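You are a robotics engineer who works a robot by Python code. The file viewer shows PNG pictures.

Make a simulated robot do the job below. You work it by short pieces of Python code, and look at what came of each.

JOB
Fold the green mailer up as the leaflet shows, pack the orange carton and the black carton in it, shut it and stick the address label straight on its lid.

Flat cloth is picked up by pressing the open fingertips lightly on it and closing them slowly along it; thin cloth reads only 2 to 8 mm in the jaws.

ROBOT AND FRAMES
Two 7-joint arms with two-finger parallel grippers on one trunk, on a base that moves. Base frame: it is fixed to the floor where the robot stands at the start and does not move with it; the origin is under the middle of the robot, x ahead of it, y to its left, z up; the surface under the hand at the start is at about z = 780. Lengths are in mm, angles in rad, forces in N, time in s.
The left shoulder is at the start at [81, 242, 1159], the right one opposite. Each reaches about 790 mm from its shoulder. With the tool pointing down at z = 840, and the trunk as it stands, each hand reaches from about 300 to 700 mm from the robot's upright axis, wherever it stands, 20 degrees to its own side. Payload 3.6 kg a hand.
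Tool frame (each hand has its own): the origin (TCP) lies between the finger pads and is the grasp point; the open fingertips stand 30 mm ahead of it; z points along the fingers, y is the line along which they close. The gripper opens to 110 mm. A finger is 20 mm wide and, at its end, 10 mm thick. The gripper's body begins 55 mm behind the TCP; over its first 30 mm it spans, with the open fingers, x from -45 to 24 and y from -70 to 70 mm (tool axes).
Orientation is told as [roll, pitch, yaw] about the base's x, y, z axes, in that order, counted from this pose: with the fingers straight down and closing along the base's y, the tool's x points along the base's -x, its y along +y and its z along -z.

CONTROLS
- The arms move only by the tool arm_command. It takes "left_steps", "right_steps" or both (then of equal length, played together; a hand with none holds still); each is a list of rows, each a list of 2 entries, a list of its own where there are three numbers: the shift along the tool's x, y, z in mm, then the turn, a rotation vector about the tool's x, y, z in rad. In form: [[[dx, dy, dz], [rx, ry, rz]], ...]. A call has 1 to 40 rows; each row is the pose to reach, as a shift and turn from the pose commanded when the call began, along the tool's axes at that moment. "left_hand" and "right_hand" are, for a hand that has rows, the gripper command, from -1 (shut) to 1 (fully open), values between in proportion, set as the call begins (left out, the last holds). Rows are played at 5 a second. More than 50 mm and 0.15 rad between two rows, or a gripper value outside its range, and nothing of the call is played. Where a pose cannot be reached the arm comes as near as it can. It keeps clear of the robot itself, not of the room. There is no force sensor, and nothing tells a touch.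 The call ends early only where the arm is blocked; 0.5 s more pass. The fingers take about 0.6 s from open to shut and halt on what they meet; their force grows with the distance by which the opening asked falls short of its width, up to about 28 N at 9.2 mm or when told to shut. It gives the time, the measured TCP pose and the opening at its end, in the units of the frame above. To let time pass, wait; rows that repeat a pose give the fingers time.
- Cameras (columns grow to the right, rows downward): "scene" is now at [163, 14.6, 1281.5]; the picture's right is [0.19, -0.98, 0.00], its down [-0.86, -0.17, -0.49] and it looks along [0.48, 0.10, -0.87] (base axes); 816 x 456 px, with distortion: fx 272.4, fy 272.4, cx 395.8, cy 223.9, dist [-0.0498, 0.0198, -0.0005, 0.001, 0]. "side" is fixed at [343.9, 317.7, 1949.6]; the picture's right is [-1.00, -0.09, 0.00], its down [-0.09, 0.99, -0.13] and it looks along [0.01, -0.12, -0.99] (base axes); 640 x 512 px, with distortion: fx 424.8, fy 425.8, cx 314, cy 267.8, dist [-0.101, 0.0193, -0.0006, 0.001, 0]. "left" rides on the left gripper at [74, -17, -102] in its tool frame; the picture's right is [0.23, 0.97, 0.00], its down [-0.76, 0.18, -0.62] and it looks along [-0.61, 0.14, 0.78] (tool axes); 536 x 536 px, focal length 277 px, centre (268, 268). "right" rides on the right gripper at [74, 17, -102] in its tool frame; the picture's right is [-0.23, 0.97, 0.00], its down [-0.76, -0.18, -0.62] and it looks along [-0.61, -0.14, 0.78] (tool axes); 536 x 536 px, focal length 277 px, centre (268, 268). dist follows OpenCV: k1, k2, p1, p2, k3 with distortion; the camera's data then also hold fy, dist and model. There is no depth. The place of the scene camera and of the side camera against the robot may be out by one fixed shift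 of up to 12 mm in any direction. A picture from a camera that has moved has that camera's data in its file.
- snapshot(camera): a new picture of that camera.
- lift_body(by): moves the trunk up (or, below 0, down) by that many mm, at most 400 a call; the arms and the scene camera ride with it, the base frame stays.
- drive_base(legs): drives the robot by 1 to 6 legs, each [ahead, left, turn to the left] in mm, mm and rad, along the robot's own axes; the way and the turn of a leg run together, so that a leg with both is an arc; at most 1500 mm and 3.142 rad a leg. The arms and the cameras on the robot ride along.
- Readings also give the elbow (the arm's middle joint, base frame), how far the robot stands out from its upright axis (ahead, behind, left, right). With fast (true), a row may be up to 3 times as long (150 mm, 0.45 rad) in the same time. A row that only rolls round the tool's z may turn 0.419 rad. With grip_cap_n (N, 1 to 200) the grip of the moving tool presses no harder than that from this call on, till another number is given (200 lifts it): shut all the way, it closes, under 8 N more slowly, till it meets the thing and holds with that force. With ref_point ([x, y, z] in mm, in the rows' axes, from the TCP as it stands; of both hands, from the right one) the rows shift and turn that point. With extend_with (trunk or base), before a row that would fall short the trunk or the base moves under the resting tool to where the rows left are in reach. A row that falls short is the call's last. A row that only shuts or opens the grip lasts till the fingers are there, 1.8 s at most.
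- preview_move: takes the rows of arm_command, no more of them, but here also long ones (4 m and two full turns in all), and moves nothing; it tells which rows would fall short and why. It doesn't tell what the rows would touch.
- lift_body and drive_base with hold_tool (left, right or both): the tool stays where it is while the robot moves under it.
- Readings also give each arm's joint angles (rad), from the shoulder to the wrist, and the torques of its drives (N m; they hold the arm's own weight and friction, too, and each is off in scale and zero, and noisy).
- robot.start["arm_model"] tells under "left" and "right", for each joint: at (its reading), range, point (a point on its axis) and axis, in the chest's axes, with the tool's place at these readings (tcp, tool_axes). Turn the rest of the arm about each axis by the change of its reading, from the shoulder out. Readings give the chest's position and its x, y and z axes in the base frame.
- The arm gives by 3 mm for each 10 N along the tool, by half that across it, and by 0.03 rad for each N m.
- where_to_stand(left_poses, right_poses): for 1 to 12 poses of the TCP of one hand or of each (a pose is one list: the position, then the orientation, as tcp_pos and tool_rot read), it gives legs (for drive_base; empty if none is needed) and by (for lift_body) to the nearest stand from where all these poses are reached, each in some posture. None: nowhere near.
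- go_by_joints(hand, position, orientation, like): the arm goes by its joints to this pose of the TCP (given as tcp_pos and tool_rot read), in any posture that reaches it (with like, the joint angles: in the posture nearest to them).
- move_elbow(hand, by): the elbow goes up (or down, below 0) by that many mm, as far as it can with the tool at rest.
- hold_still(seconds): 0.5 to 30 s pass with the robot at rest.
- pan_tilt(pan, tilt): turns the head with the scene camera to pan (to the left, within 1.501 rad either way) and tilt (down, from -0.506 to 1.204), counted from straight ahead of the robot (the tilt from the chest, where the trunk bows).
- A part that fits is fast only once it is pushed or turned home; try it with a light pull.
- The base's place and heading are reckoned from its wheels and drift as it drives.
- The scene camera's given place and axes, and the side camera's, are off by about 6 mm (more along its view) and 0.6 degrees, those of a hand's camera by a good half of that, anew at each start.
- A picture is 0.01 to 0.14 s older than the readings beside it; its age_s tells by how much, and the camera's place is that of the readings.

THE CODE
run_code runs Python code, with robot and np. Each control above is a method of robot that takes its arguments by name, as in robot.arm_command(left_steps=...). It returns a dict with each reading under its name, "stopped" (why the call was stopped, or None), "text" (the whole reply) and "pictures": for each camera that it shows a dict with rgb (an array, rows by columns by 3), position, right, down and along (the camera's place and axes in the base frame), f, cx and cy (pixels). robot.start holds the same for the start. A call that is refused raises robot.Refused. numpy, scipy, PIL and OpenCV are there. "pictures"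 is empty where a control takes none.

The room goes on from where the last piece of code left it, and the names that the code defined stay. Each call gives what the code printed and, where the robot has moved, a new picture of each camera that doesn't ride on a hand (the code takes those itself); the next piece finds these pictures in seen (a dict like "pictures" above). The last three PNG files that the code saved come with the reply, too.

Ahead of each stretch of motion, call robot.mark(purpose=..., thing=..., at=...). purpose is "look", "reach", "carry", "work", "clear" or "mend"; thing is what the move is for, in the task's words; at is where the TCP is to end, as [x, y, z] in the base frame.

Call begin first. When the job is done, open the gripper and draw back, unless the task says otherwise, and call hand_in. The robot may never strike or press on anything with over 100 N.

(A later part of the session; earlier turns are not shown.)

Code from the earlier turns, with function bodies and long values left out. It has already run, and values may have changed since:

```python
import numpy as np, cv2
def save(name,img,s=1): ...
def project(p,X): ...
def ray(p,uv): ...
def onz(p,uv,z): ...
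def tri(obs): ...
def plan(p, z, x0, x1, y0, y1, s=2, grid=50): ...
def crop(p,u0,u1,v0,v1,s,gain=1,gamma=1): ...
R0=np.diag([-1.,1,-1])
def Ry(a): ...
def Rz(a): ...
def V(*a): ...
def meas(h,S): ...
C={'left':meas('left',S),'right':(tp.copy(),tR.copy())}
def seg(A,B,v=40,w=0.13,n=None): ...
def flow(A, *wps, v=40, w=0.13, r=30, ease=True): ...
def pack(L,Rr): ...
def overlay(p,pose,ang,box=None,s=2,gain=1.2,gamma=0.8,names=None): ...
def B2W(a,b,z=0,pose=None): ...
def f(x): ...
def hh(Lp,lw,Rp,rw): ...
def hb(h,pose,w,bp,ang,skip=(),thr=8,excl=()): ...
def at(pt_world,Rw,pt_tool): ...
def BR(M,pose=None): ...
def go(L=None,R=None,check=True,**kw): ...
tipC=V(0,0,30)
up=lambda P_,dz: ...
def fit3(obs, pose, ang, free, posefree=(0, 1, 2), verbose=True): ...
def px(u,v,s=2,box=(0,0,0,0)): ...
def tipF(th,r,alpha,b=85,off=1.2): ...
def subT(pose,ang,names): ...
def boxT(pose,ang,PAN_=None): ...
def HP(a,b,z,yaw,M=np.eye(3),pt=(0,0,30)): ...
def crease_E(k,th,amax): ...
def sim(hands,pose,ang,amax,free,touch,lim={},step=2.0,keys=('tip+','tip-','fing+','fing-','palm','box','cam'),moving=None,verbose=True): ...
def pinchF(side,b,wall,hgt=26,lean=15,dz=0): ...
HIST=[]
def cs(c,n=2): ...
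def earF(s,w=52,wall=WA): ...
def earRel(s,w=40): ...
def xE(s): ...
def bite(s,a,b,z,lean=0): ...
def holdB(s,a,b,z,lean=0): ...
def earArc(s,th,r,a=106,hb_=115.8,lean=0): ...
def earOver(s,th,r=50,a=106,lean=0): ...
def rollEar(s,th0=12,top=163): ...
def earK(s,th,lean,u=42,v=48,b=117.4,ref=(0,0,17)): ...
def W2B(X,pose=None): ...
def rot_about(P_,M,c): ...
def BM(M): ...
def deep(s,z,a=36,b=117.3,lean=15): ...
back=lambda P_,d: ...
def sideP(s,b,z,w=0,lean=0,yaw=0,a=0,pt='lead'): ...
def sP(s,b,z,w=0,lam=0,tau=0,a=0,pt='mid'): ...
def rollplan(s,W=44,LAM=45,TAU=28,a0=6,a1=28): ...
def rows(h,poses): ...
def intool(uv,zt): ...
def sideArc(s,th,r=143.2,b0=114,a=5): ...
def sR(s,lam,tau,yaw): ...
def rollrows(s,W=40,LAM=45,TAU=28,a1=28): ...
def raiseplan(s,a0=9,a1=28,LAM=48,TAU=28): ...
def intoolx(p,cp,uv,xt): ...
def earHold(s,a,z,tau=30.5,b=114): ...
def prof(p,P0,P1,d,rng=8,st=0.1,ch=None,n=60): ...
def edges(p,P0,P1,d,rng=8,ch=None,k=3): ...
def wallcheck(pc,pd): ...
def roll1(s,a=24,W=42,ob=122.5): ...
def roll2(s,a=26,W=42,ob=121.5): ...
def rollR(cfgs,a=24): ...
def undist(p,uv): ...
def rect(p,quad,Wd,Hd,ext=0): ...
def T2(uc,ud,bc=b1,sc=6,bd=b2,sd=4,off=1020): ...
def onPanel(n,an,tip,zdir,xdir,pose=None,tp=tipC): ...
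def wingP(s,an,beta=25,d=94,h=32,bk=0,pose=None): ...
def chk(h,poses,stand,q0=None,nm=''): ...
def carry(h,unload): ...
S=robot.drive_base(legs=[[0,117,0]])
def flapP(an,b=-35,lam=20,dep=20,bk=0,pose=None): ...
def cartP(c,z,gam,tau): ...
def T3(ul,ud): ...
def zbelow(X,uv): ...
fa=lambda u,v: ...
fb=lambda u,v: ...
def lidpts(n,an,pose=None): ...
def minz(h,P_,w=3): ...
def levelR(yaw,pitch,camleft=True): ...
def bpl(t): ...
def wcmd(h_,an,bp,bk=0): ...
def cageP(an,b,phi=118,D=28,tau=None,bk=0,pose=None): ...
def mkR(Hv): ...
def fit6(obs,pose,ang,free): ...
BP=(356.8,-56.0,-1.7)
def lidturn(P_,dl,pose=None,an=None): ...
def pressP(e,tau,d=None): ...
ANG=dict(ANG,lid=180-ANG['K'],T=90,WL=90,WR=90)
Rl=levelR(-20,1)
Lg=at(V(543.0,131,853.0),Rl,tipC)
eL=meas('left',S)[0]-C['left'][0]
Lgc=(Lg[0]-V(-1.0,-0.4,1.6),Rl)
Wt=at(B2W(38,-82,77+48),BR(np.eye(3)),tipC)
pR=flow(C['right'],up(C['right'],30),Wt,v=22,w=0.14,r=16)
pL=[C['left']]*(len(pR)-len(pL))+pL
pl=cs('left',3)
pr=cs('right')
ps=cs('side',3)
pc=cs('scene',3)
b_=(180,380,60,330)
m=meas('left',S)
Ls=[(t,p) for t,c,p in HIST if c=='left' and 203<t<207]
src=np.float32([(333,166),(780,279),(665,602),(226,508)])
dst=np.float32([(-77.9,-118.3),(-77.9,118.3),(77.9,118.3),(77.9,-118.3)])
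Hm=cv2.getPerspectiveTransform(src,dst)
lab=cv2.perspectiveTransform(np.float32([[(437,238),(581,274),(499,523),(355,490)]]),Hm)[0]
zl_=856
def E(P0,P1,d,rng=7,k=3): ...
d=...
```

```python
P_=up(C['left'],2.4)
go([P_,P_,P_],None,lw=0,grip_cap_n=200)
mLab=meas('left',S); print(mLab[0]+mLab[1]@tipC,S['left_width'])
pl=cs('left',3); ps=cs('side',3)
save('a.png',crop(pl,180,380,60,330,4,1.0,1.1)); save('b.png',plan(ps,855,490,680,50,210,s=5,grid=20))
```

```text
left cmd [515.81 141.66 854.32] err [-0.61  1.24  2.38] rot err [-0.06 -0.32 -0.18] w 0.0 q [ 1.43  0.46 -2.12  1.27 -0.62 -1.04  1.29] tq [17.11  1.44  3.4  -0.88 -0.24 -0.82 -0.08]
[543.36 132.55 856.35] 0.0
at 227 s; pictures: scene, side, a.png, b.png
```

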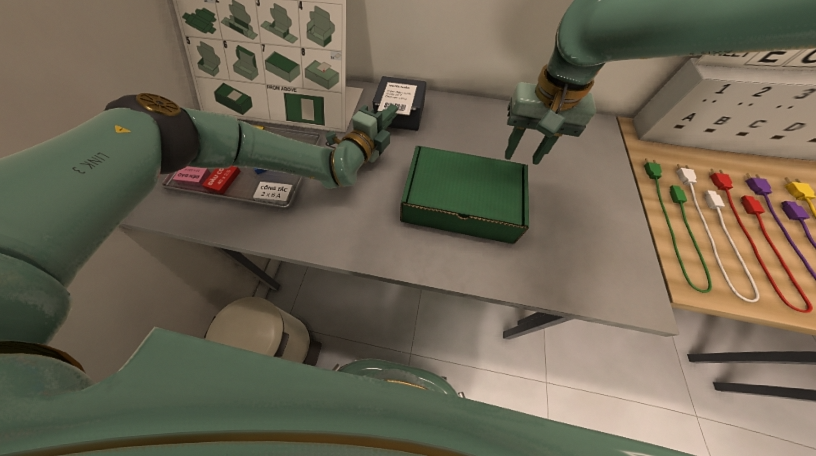

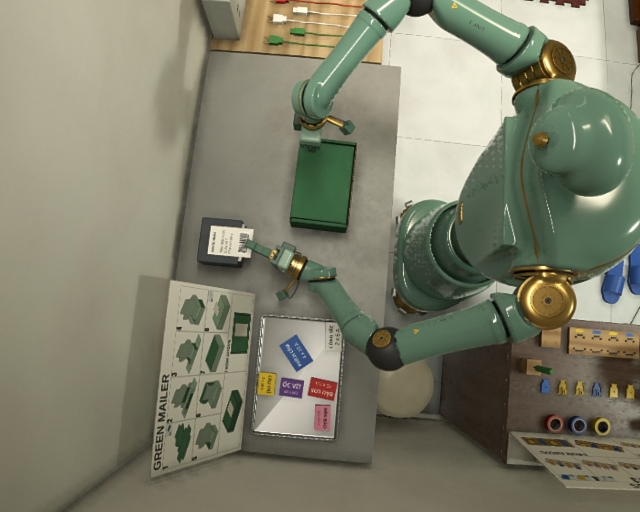

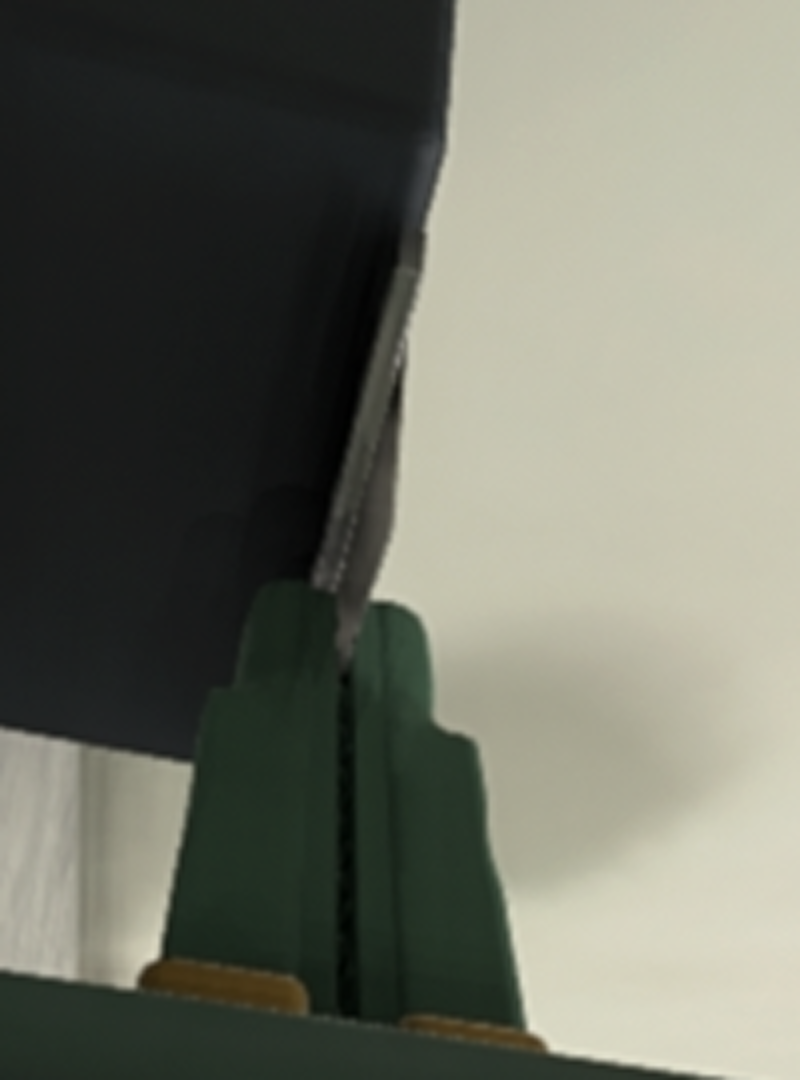

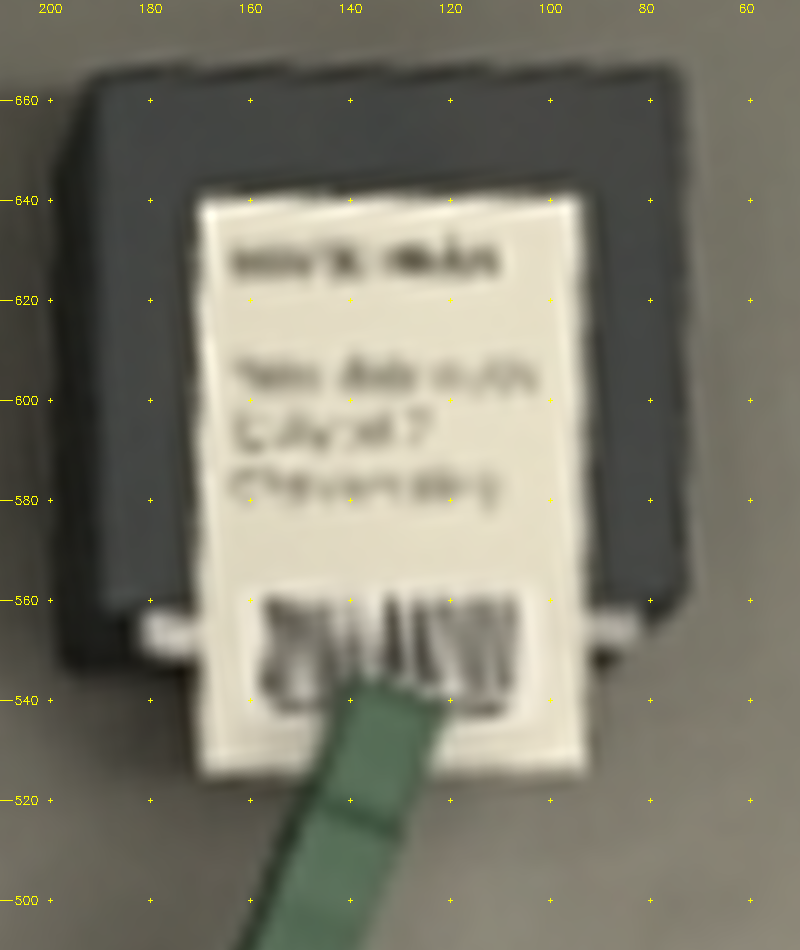

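```python
L0=C['left']
LabR=Rz(0.2); LabO=V(583.4,131.8,(mLab[0]+mLab[1]@tipC)[2])
labT=(mLab[1].T@(LabO-mLab[0]),mLab[1].T@LabR)     # label frame in the tool
def labP(c,yaw,pitch):
    Rw=Rz(yaw)@Ry(pitch)@labT[1].T; return (np.asarray(c,float)-Rw@labT[0],Rw)
tgt=B2W(0,-18.7,77); Lp=labP(tgt+V(0,0,14),-1.5,6)
robot.mark(purpose='carry',thing='address label',at=Lp[0].round(0).tolist())
pL=[(L0[0]+V(*d),L0[1]) for d in ((-1,0,4),(-4,0,12),(-12,0,25),(-28,0,40),(-42,0,48))]
go(pL,None)
pl=cs('left',2); ps=cs('side',2); pc=cs('scene',2)
save('a.png',crop(pl,120,420,0,330,3,1.0,1.1)); save('b.png',plan(ps,903,440,680,50,230,s=4,grid=20)); save('c.png',crop(pc,330,450,50,160,8,1.3,0.9))
```

```text
left cmd [473.81 141.66 902.32] err [-2.31  2.14  2.88] rot err [ 0.3  -0.03 -0.12] w 0.0 q [ 1.52  0.61 -2.11  1.62 -0.47 -1.13  1.1 ] tq [15.87  0.47  4.45  0.79 -0.45 -0.71 -0.01]
at 229 s; pictures: scene, side, a.png, b.png, c.png
```

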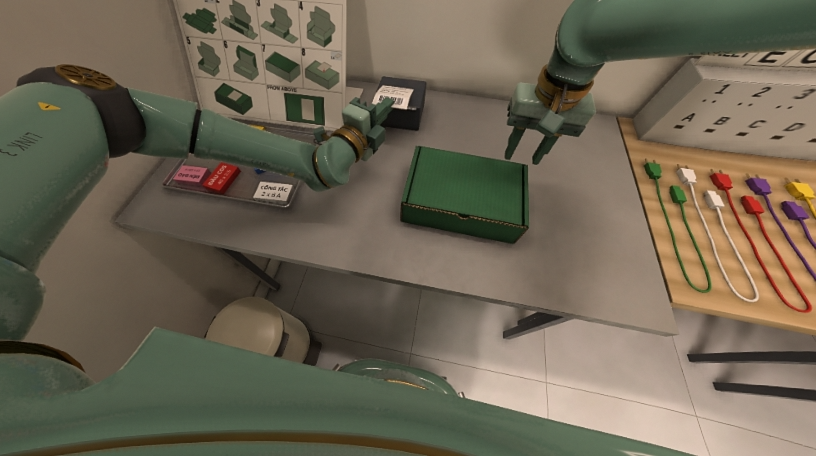

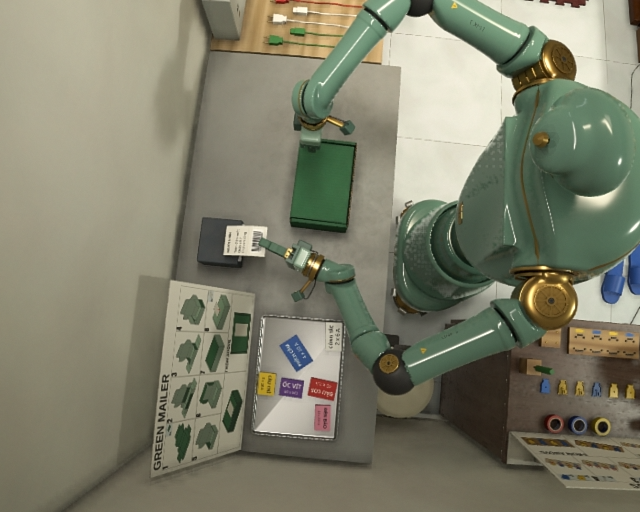

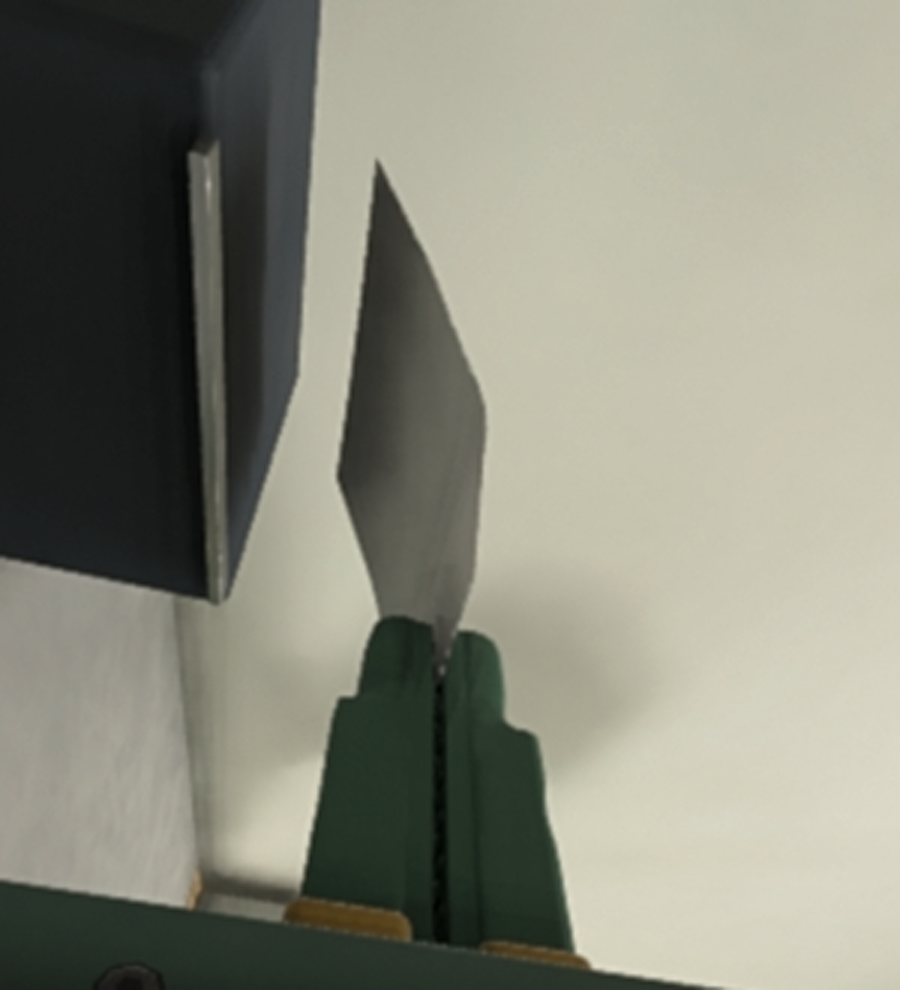

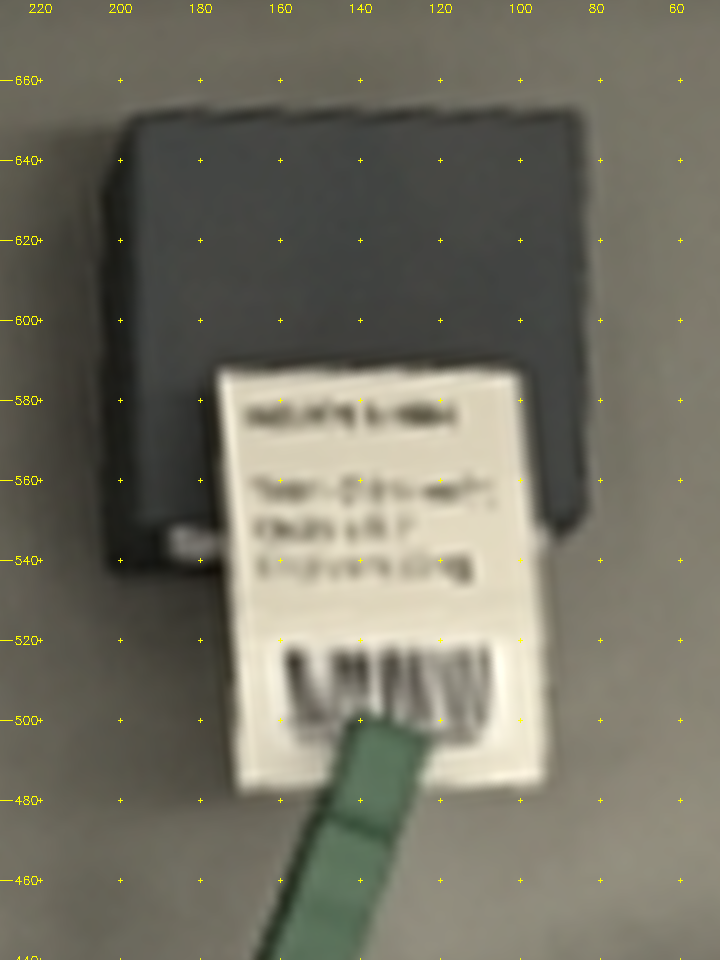

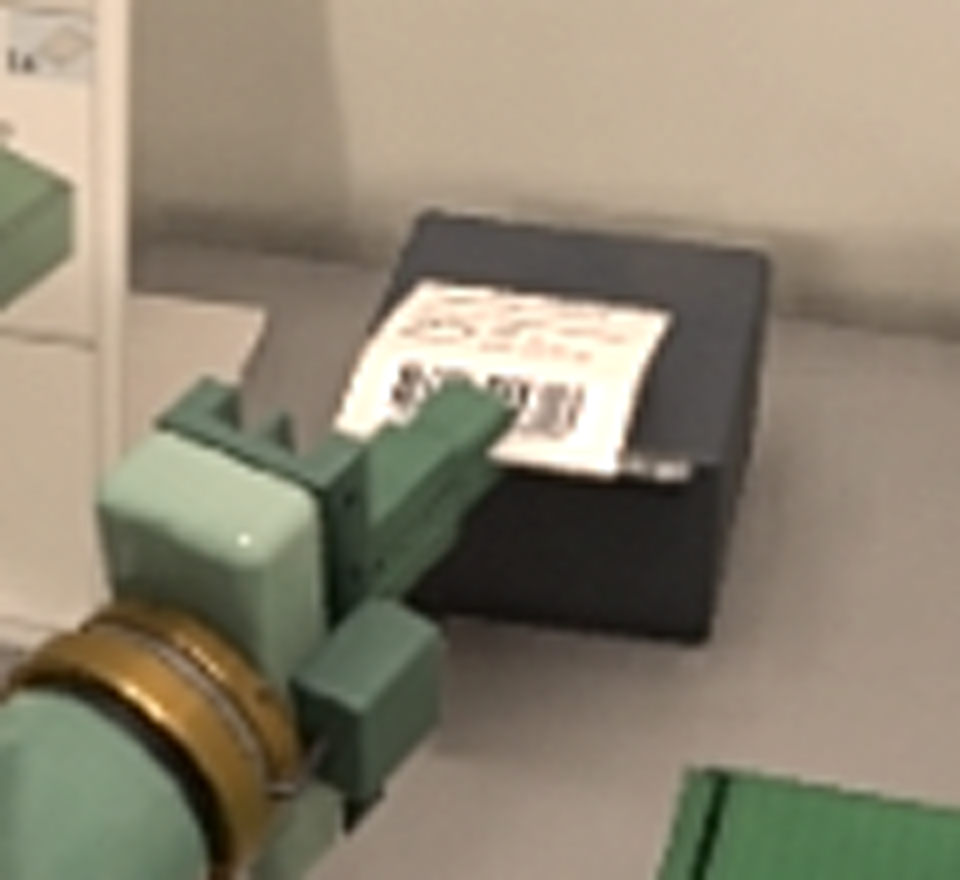

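```python
b_=(120,420,0,330)
def sp(u,v,z=903): # pixel of the side picture from the plan view
    return project(ps,V(680-(v+0.5)/4,230-(u+0.5)/4,z))
FL,e1=tri([(pl,px(377,158,3,b_)),(ps,sp(219,371))]); FR,e2=tri([(pl,px(338,476,3,b_)),(ps,sp(519,372))]); NL,e3=tri([(pl,px(474,582,3,b_)),(ps,sp(239,790))])
print(FL.round(1),FR.round(1),NL.round(1),np.round([e1,e2,e3],1))
m=meas('left',S); print('tip',m[0]+m[1]@tipC,'nominal centre',m[0]+m[1]@labT[0], 'yaw',np.degrees(np.arctan2(*(m[1]@labT[1])[1::-1,0])))
zt=(m[0]+m[1]@tipC)[2]
NR=onz(ps,sp(544,783),zt+0.5); NL2=onz(ps,sp(239,790),zt+0.5); print(NR,NL2)
def zprof(x): return zt-(zt-0.5*(FL[2]+FR[2]))*np.clip((x-500)/(FL[0]-500),0,1)**1.55
for x0,x1 in ((486,505),(505,525),(525,545),(545,565),(565,588)):
    print(x0,x1,[edges(ps,V(x0,y,zprof(x0)),V(x1,y,zprof(x1)),V(0,1,0),6,k=1) for y in (171,94.5)])
print([edges(ps,V(483,y0,zt),V(483,y1,zt),V(1,0,0),6,k=1) for y0,y1 in ((98,118),(156,168))])
print([edges(ps,V(FL[0],y0,FL[2]),V(FL[0],y1,FL[2]),V(1,0,0),6,k=1) for y0,y1 in ((100,125),(143,168))])
```

```text
[592.7 171.2 878.4] [593.4  95.4 877.5] [482.6 171.  905.8] [[0.5 0.5]
 [0.9 0.9]
 [0.8 0.8]]
tip [499.66 133.48 904.64] nominal centre [539.71 132.77 904.42] yaw 0.259415192434803
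[483.86  94.25 905.14] [482.12 170.35 905.14]
486 505 [[(0.1, -42.7)], [(-0.2, 26.5)]]
505 525 [[(0.2, -55.1)], [(-0.1, 26.9)]]
525 545 [[(0.8, -44.7)], [(0.2, 22.9)]]
545 565 [[(0.3, -48.1)], [(0.7, 31.3)]]
565 588 [[(0.8, -63.5)], [(1.1, 34.8)]]
[[(0.6, 32.3)], [(-0.0, 28.2)]]
[[(0.2, -44.4)], [(-0.0, -38.9)]]
at 229 s; pictures: none, as the robot has not moved
```

```python
m=meas('left',S)
LabR=Rz(0.65); LabO=V(540.6,133.2,zt)
labT=(m[1].T@(LabO-m[0]),m[1].T@LabR)
tipL=labT[1].T@(tipC-labT[0]); print('tip in label frame',tipL.round(1))
def labQ(da,h,pitch,db=0,yaw=-1.5):
    # pinch point h above the lid, da ahead of where it is when the label lies flat on its spot
    Rw=Rz(yaw)@Ry(pitch)@labT[1].T
    return at(B2W(0,-18.7,76.5)+Rz(yaw)@V(tipL[0]+da,tipL[1]+db,h),Rw,tipC)
Hv=labQ(5.0,35,0)
pL=flow(C['left'],at(V(450,125,935),m[1],tipC),at(B2W(-35,60,150),Hv[1],tipC),up(labQ(5,35,0,db=8),10),Hv,v=36,r=30)
closed=dict(ANG)
for P_ in pL: print(W2B(P_[0]+P_[1]@tipC).round(0),hb('left',P_,1,BP,closed,thr=25),hh(P_,1,C['right'],40)[0])
Fin=labQ(1.5,13.5,10); print(hb('left',Fin,1,BP,closed,thr=25),hb('left',Fin,6,BP,closed,thr=8))
k,_=pack(pL+seg(Hv,Fin,10,0.06)+[back(Fin,15),back(Fin,30)],None); print(robot.preview_move(**k)['text'][:400])
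```

```text
tip in label frame [-40.9   0.7   0. ]
[111. 187. 140.] [] 197.8
[ 83. 176. 152.] [] 186.1
[ 58. 153. 154.] [] 170.5
[ 34. 129. 153.] [] 149.5
[ 10. 105. 152.] [('F', 'palm', 20.5), ('lid', 'palm', 20.4), ('T', 'palm', 22.3), ('eFL', 'palm', 21.8), ('OL', 'palm', 19.3), ('SL', 'palm', 19.6), ('IL', 'palm', 19.7), ('WL', 'palm', 22.6)] 127.5
[-14.  81. 151.] [('F', 'palm', 24.2), ('OL', 'palm', 23.4)] 110.4
[-32.  53. 146.] [] 98.3
[-36.  22. 135.] [] 90.6
[-36.  -8. 120.] [] 75.7
[-36. -18. 112.] [('F', 'fing-', 24.4), ('lid', 'fing-', 22.9), ('T', 'fing-', 23.0)] 71.9
[('F', 'fing-', 9.0), ('lid', 'tip-', 5.6), ('T', 'fing-', 7.1)] [('F', 'fing-', 6.5), ('lid', 'tip-', 3.1), ('T', 'fing-', 4.6)]
every row is in reach
at 229 s; pictures: scene, side
```

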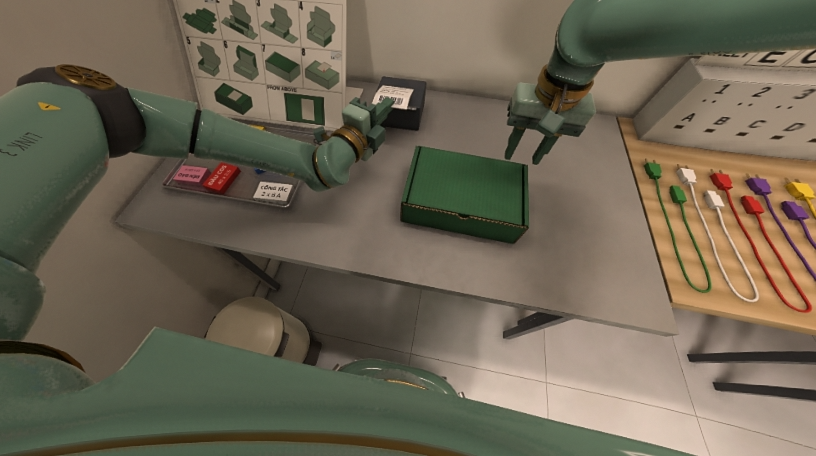

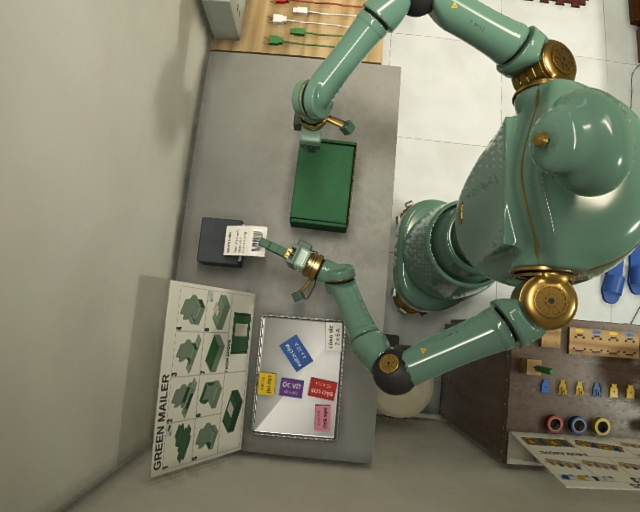

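```python
pL=pL[:-1]+[(0.3*pL[-2][0]+0.7*Hv[0],Hv[1]),Hv]
pL=[(p+V(1.2,0,-1.0)*min(1,i/4),R_) for i,(p,R_) in enumerate(pL)]
go(pL,None)
m=meas('left',S); print(m[0]-Hv[0])
```

```text
left cmd [293.79 -61.64 891.06] err [-2.09  1.24 -0.56] rot err [ 0.24 -0.16  0.14] w 0.0 q [ 1.19  0.2  -1.96  1.85 -0.14 -1.78  0.8 ] tq [12.09 -1.57  4.1   4.65 -0.71 -0.71 -0.02]
[-0.89  1.24 -1.56]
at 231 s; pictures: scene, side
```

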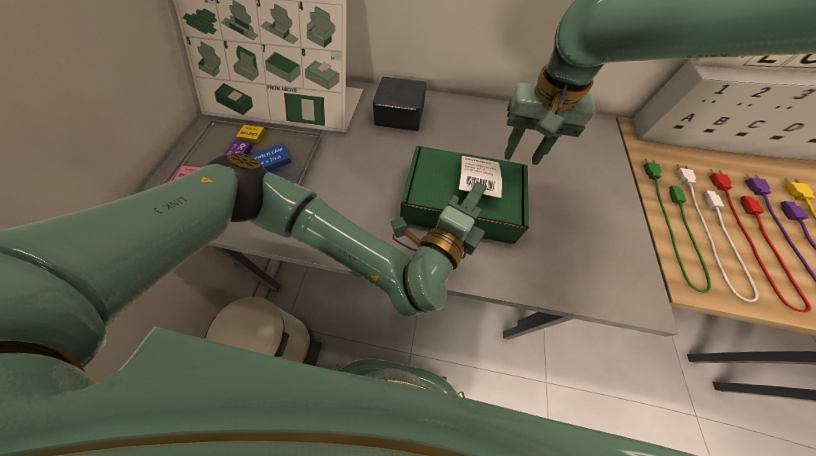

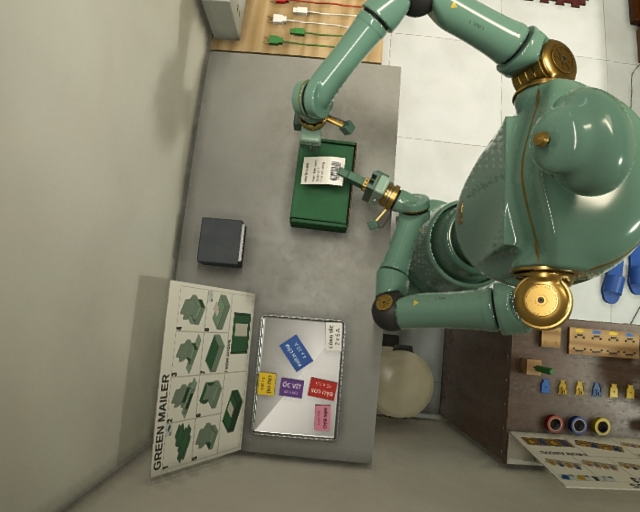

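```python
pl=cs('left',2); pr=cs('right',2); ps=cs('side',4); pc=cs('scene',2)
save('a.png',crop(pl,120,420,0,330,3,1.0,0.9)); save('b.png',plan(ps,865,250,460,-200,90,s=4,grid=0)); save('c.png',crop(pr,0,536,0,400,2,1.1,0.9))
```

```text
at 231 s; pictures: a.png, b.png, c.png
```

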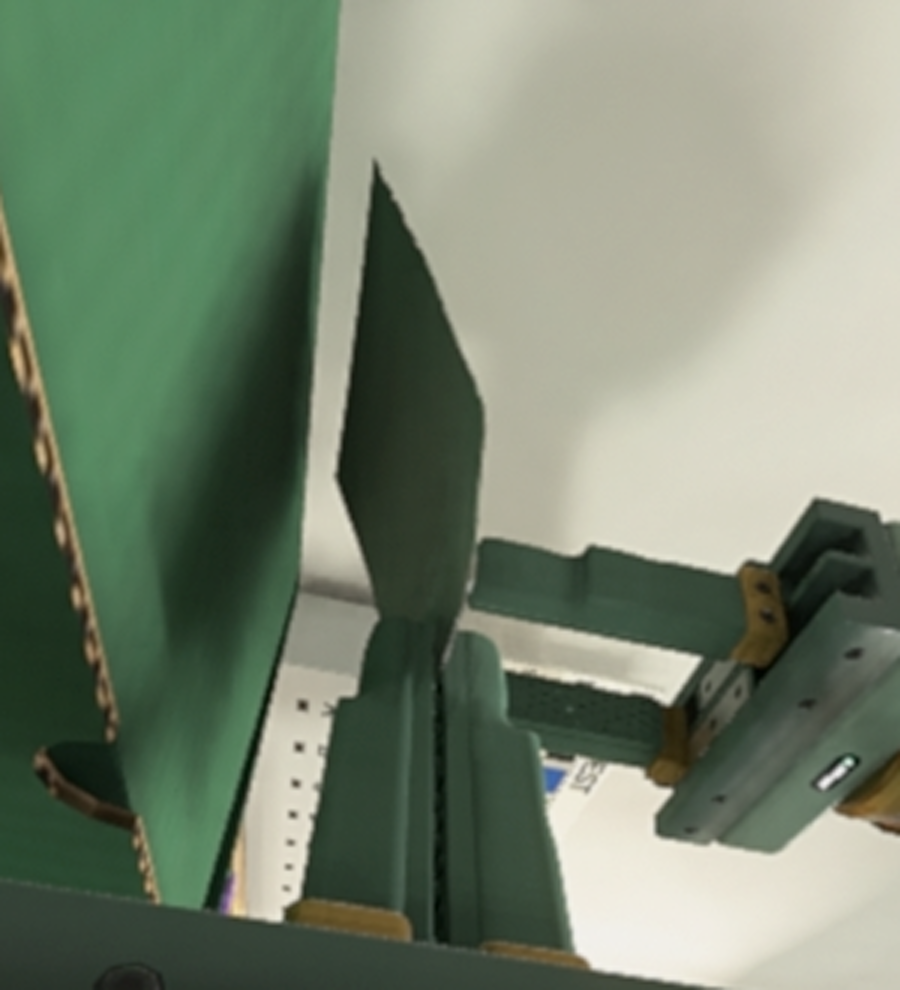

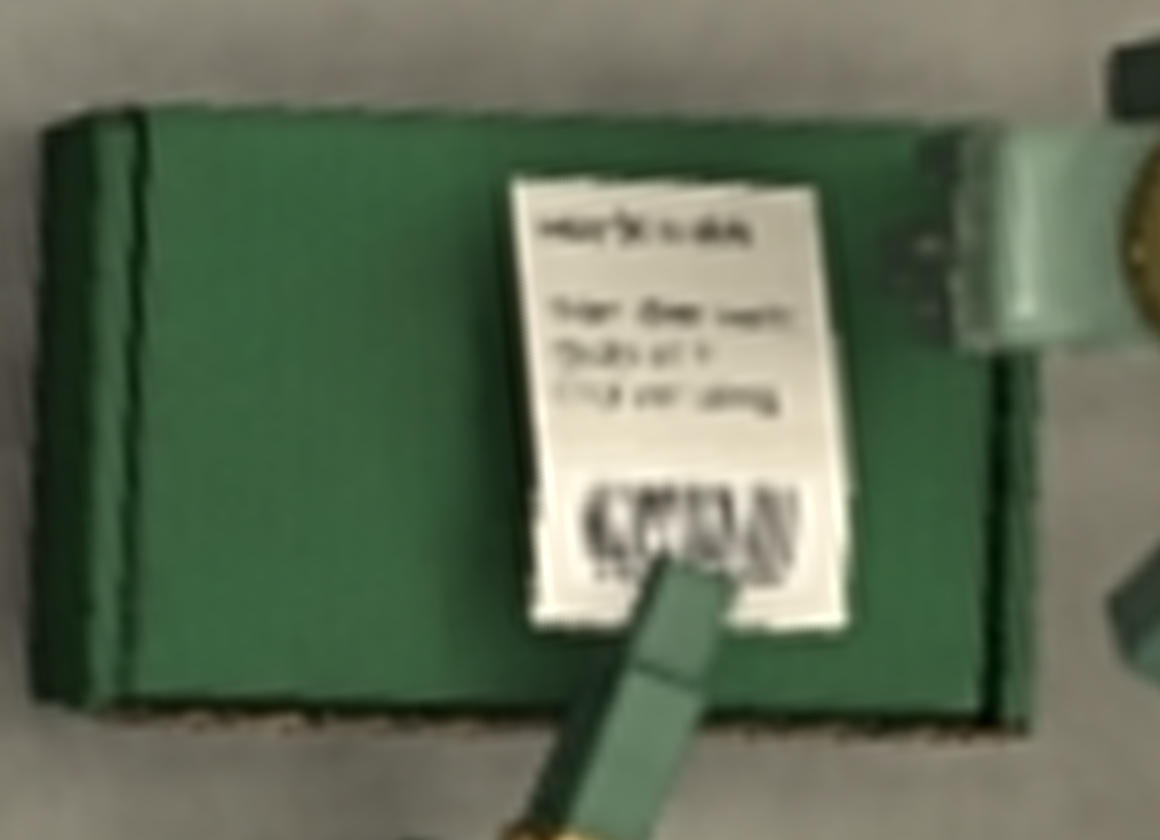

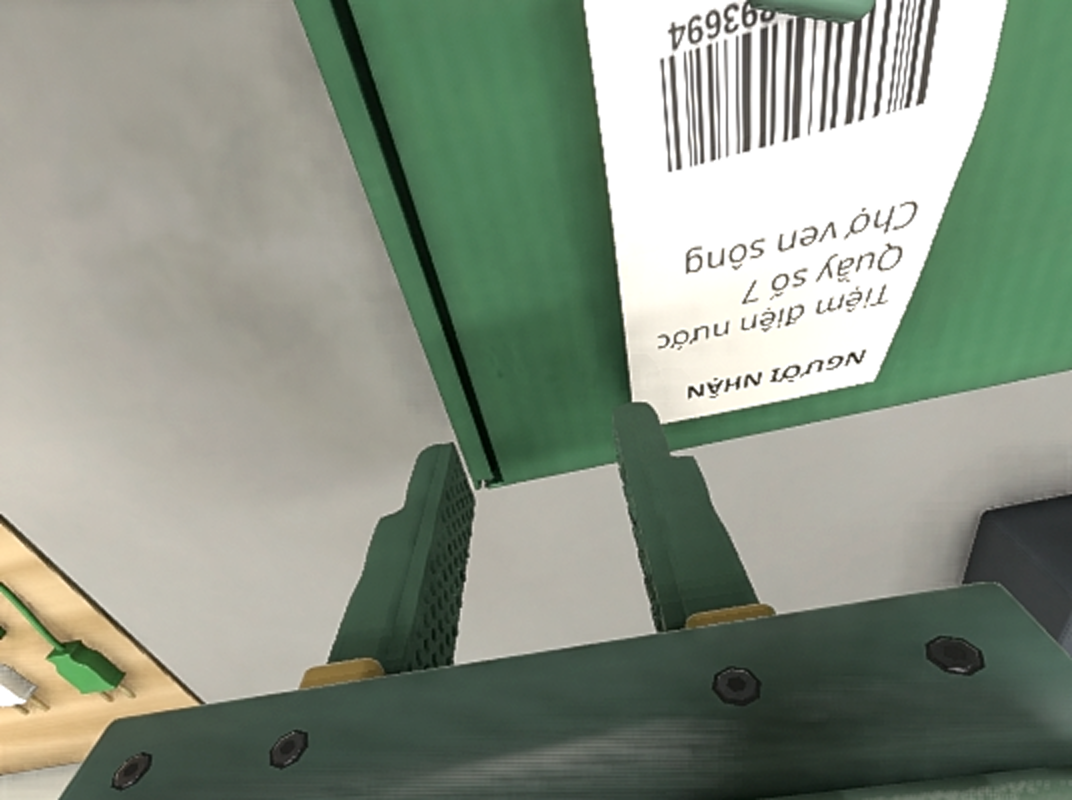

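```python
m=meas('left',S); tp_=m[0]+m[1]@tipC; zt=tp_[2]; print(W2B(tp_))
def EE(p,P0,P1,z,d,rng=7,k=1): return edges(p,B2W(*P0,z-780),B2W(*P1,z-780),Rz(BP[2])@V(*d,0),rng,k=k)
zf=zt-27
print('far',[EE(ps,(57,b0),(57,b1),zf,(1,0)) for b0,b1 in ((15,-10),(-25,-50))])
print('near',[EE(ps,(-53,b0),(-53,b1),zt,(1,0)) for b0,b1 in ((16,2),(-36,-53))])
def zp(a): return zt-27*np.clip((a+37)/93,0,1)**1.55
for a0,a1 in ((-50,-35),(-30,-10),(-5,15),(20,38),(40,54)):
    print(a0,a1,[edges(ps,B2W(a0,b,zp(a0)-780),B2W(a1,b,zp(a1)-780),Rz(BP[2])@V(0,1,0),7,k=1) for b in (19.5,-57)])
print('lid rear',[EE(ps,(76,b0),(76,b1),854,(1,0)) for b0,b1 in ((100,50),(-20,-70))],'front',[EE(ps,(-76,b0),(-76,b1),853,(1,0),8,2) for b0,b1 in ((100,40),(-45,-100))])
print('gaps',EE(ps,(60,110),(-60,110),854,(0,1),12,3),EE(ps,(0,-110),(-60,-110),854,(0,1),12,3))
print('right cam: far edge',[EE(pr,(57,b0),(57,b1),zf,(1,0)) for b0,b1 in ((15,-10),(-20,-42))],'lid rear',[EE(pr,(76,b0),(76,b1),854,(1,0)) for b0,b1 in ((60,20),(-10,-40),(-75,-100))])
print('right cam: gap',[EE(pr,(a0,-110),(a1,-110),854,(0,1),6,2) for a0,a1 in ((70,40),(0,-30))],'label right edge',[edges(pr,B2W(a0,-57,zp(a0)-780),B2W(a1,-57,zp(a1)-780),Rz(BP[2])@V(0,1,0),6,k=1) for a0,a1 in ((-35,-20),(20,40))])
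print('left cam far corner',W2B(tri([(pl,px(375,158,3,(120,420,0,330))),(pr,(873/2,381/2))])[0]))
```

```text
[-36.83 -16.79 109.97]
far [[(1.1, -40.3)], [(1.1, -41.0)]]
near [[(0.9, 43.9)], [(1.4, 49.3)]]
-50 -35 [[(-0.3, -57.5)], [(0.8, 46.9)]]
-30 -10 [[(-0.8, -57.5)], [(-0.0, 49.4)]]
-5 15 [[(-0.4, -62.9)], [(0.5, 37.7)]]
20 38 [[(-0.0, -58.1)], [(0.9, 44.2)]]
40 54 [[(-0.1, -57.5)], [(0.4, 37.2)]]
lid rear [[(-0.6, 13.4)], [(-0.1, 12.5)]] front [[(-2.5, -18.8), (1.9, 16.0)], [(-3.4, -16.2), (3.4, 13.6)]]
gaps [(-1.8, -14.4), (2.1, 15.7), (9.9, -10.2)] [(-8.7, -12.7), (-1.2, -14.4), (3.7, 16.1)]
right cam: far edge [[(1.6, -183.6)], [(1.5, -171.8)]] lid rear [[(-1.2, 83.6)], [(-0.8, 91.1)], [(-0.3, 91.1)]]
right cam: gap [[(1.2, -59.7), (4.6, 54.8)], [(0.8, -72.0), (4.7, 75.3)]] label right edge [[(2.0, 288.6)], [(2.5, 211.0)]]
left cam far corner [57.59 20.74 84.47]
at 231 s; pictures: none, as the robot has not moved
```

```python
L0=C['left']; tip0=L0[0]+L0[1]@tipC; Yw=Rz(-1.5)
def layP(da,db,dz,pitch):
    return at(tip0+Yw@V(da,db,dz),Yw@Ry(pitch)@Yw.T@L0[1],tipC)
steps=[(-0.8,-0.7,-4.5,0),(-0.8,-0.7,-9,0),(-1.2,-0.7,-14,2.5),(-1.8,-0.7,-19,6),(-2.2,-0.7,-22.5,9),(-2.3,-0.7,-24,10)]
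pL=[layP(*s) for s in steps]
robot.mark(purpose='carry',thing='address label',at=pL[-1][0].round(0).tolist())
go(pL,None)
m=meas('left',S); print(W2B(m[0]+m[1]@tipC))
pl=cs('left',2); pr=cs('right',2); ps=cs('side',4)
save('a.png',crop(pl,120,420,0,330,3,1.2,0.8)); save('b.png',plan(ps,854,250,460,-200,90,s=4,grid=0)); save('c.png',crop(pr,0,536,0,400,2,1.1,0.9))
print('far',[EE(ps,(57,b0),(57,b1),854,(1,0)) for b0,b1 in ((15,-10),(-25,-50))],[EE(pr,(57,b0),(57,b1),854,(1,0)) for b0,b1 in ((15,-10),(-20,-42))])
print('sides',[EE(ps,(54,b),(25,b),854,(0,1)) for b in (19.5,-57)],[EE(ps,(-40,b),(-54,b),868,(0,1)) for b in (19.5,-57)])
```

```text
left cmd [292.   -62.29 871.93] err [-1.4   0.69  0.17] rot err [ 0.1  -0.31  0.2 ] w 0.0 q [ 1.19  0.2  -1.93  1.88 -0.   -1.71  0.78] tq [13.18 -1.34  3.95  4.83 -0.68 -0.51  0.03]
[-38.38 -17.99  86.8 ]
far [[(3.0, -37.7)], [(3.0, -40.3)]] [[(2.4, -176.6)], [(2.4, -170.5)]]
sides [[(-1.5, -46.4)], [(-1.5, 31.2)]] [[(-0.9, -48.4)], [(-1.0, 35.3)]]
at 233 s; pictures: scene, side, a.png, b.png, c.png
```

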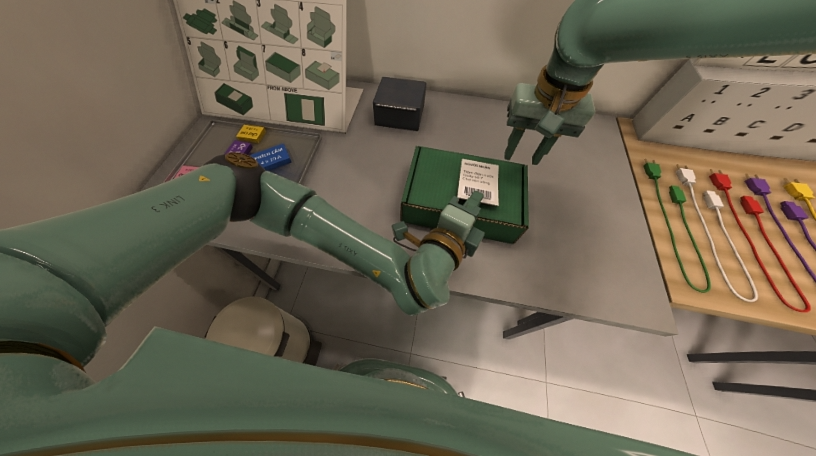

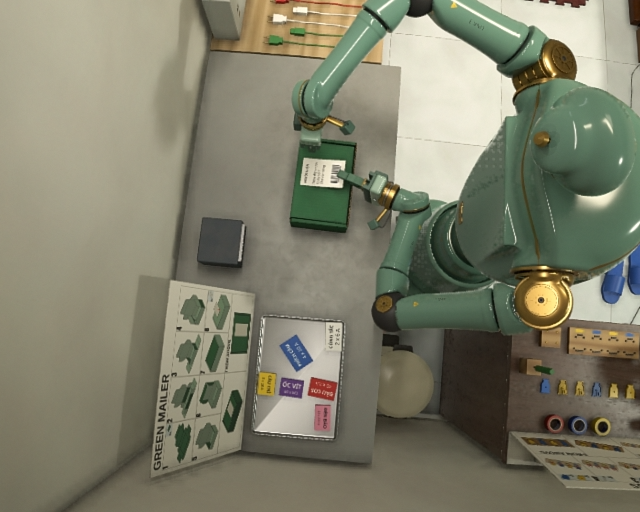

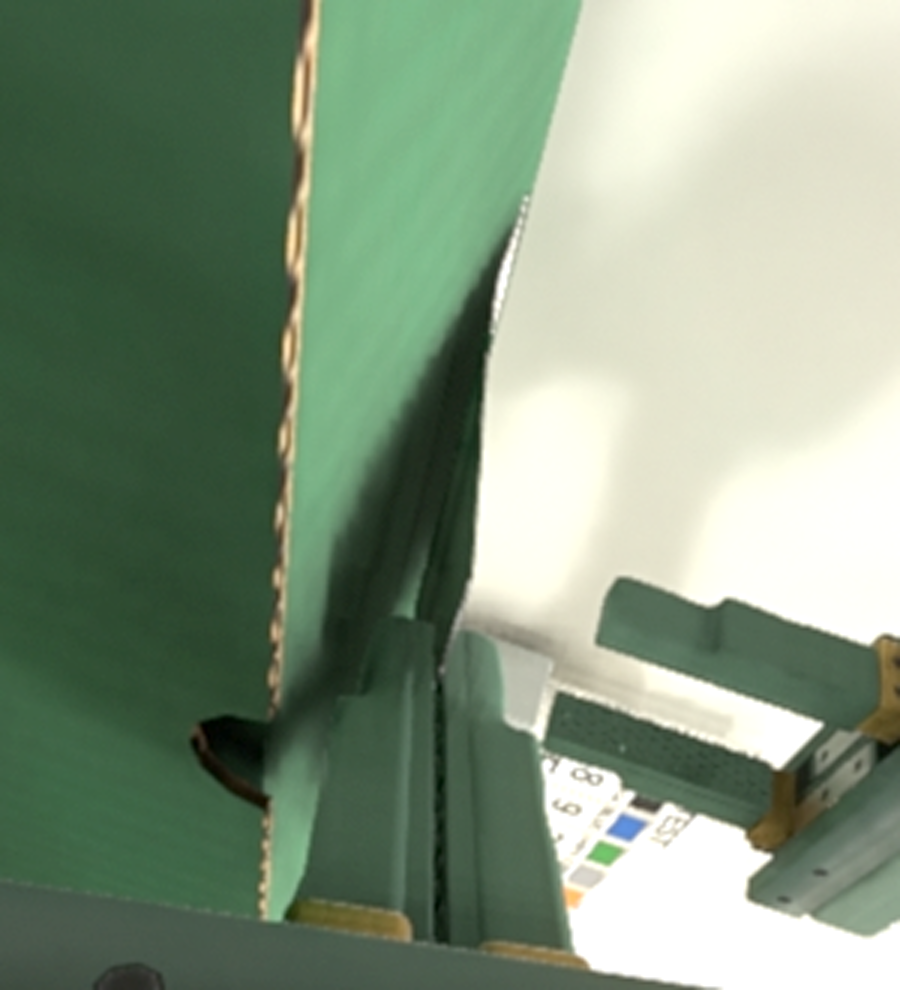

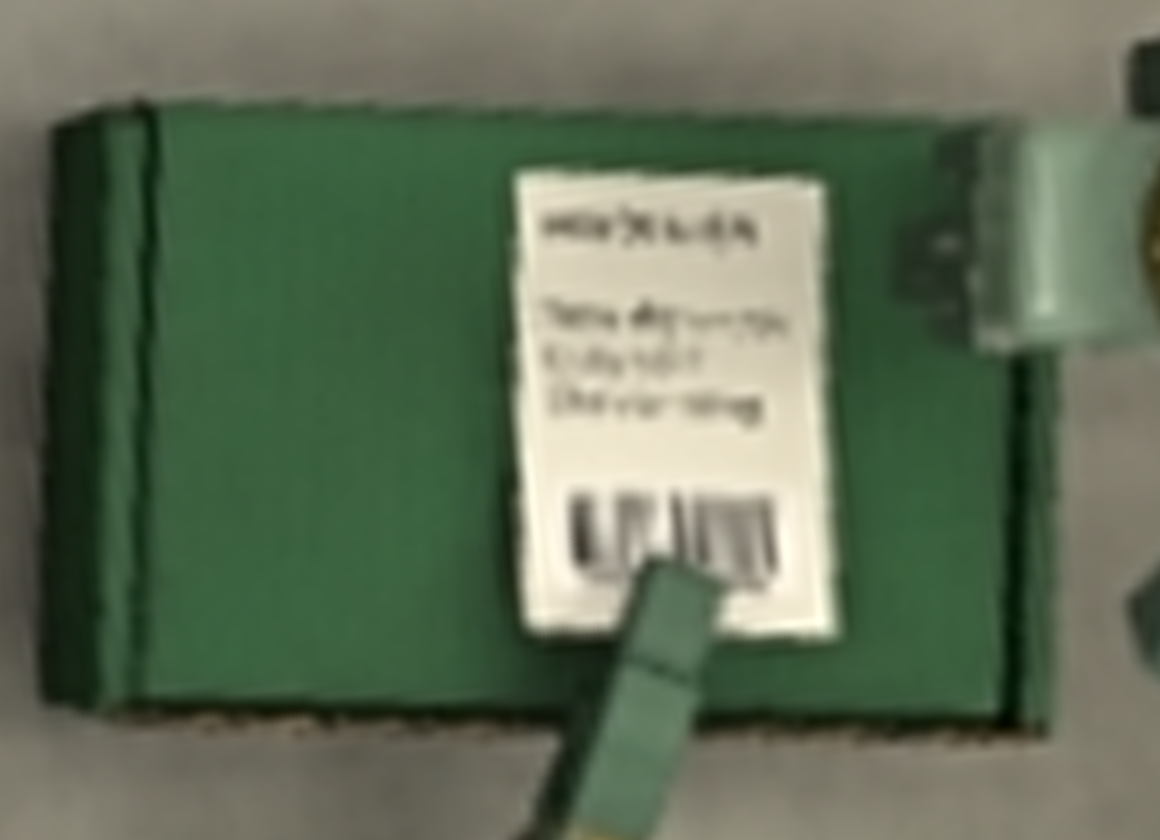

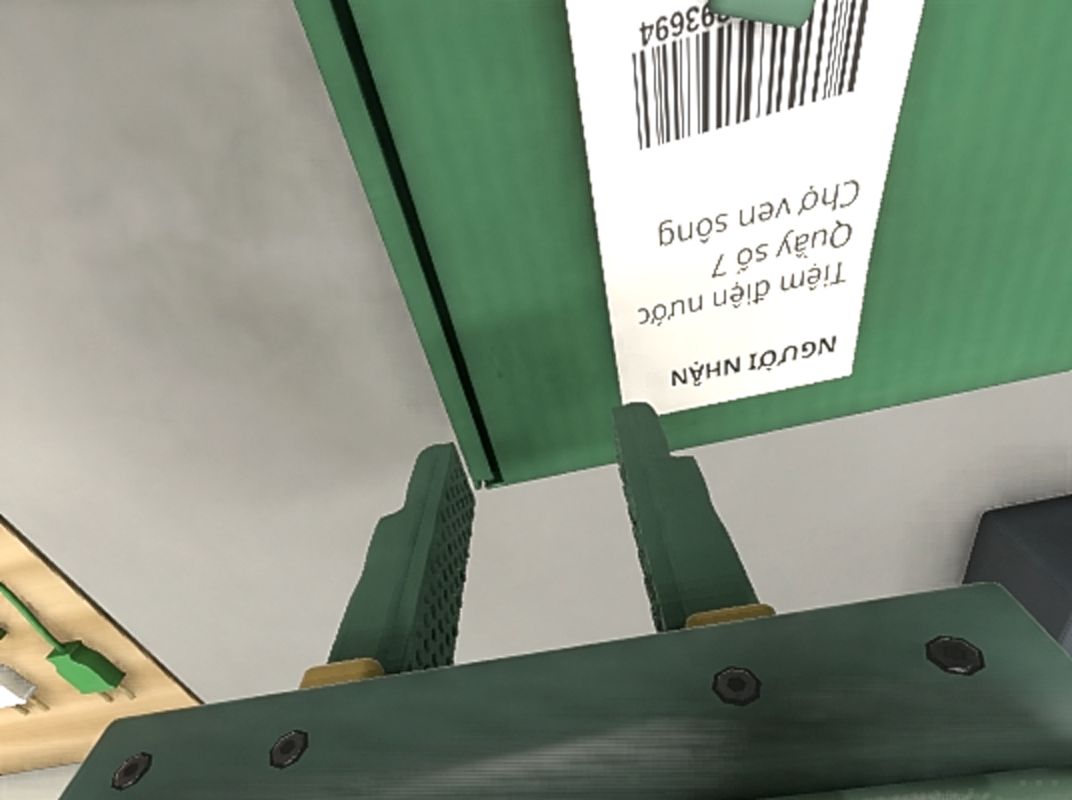

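```python
Rv=Rz(-1.5)@R0
def tapP(a,z): return at(B2W(a,-19.6,z)+V(0,1.6,0),Rv,tipC)
pR=flow(C['right'],tapP(47,100),tapP(48,80),v=26,r=16,ease=False)+[tapP(48,75.5),tapP(48,72),tapP(48,70)]
Lb=(C['left'][0]+Yw@V(-1.7,0.3,0),C['left'][1])
pL=[Lb]*len(pR)
print(len(pR),hh(Lb,1,pR[-1],40))
robot.mark(purpose='work',thing='press the address label on',at=pR[-1][0].round(0).tolist())
go(pL,pR)
m=meas('right',S); print(W2B(m[0]+m[1]@tipC))
pl=cs('left',2); pr=cs('right',2); ps=cs('side',3)
save('a.png',crop(pl,120,420,0,330,3,1.2,0.8)); save('c.png',crop(pr,0,536,0,400,2,1.1,0.9))
```

```text
7 (55.6, 'cam')
left cmd [290.3  -61.95 871.93] err [-1.4   0.25  0.37] rot err [-0.29 -0.21  0.21] w 0.0 q [ 1.18  0.21 -1.93  1.88 -0.01 -1.71  0.78] tq [11.83 -2.14  3.83  5.93 -0.76 -0.33 -0.07]
right cmd [404.2  -75.42 880.  ] err [-1.   -1.08  2.9 ] rot err [-0.18 -0.17 -0.1 ] w 39.9 q [ 1.88  0.2  -2.12  1.24  2.27 -1.33  1.34] tq [11.89 -1.33  3.49 -2.48 -0.43  0.56  0.12]
[ 47.08 -19.2   72.9 ]
at 235 s; pictures: scene, side, a.png, c.png
```

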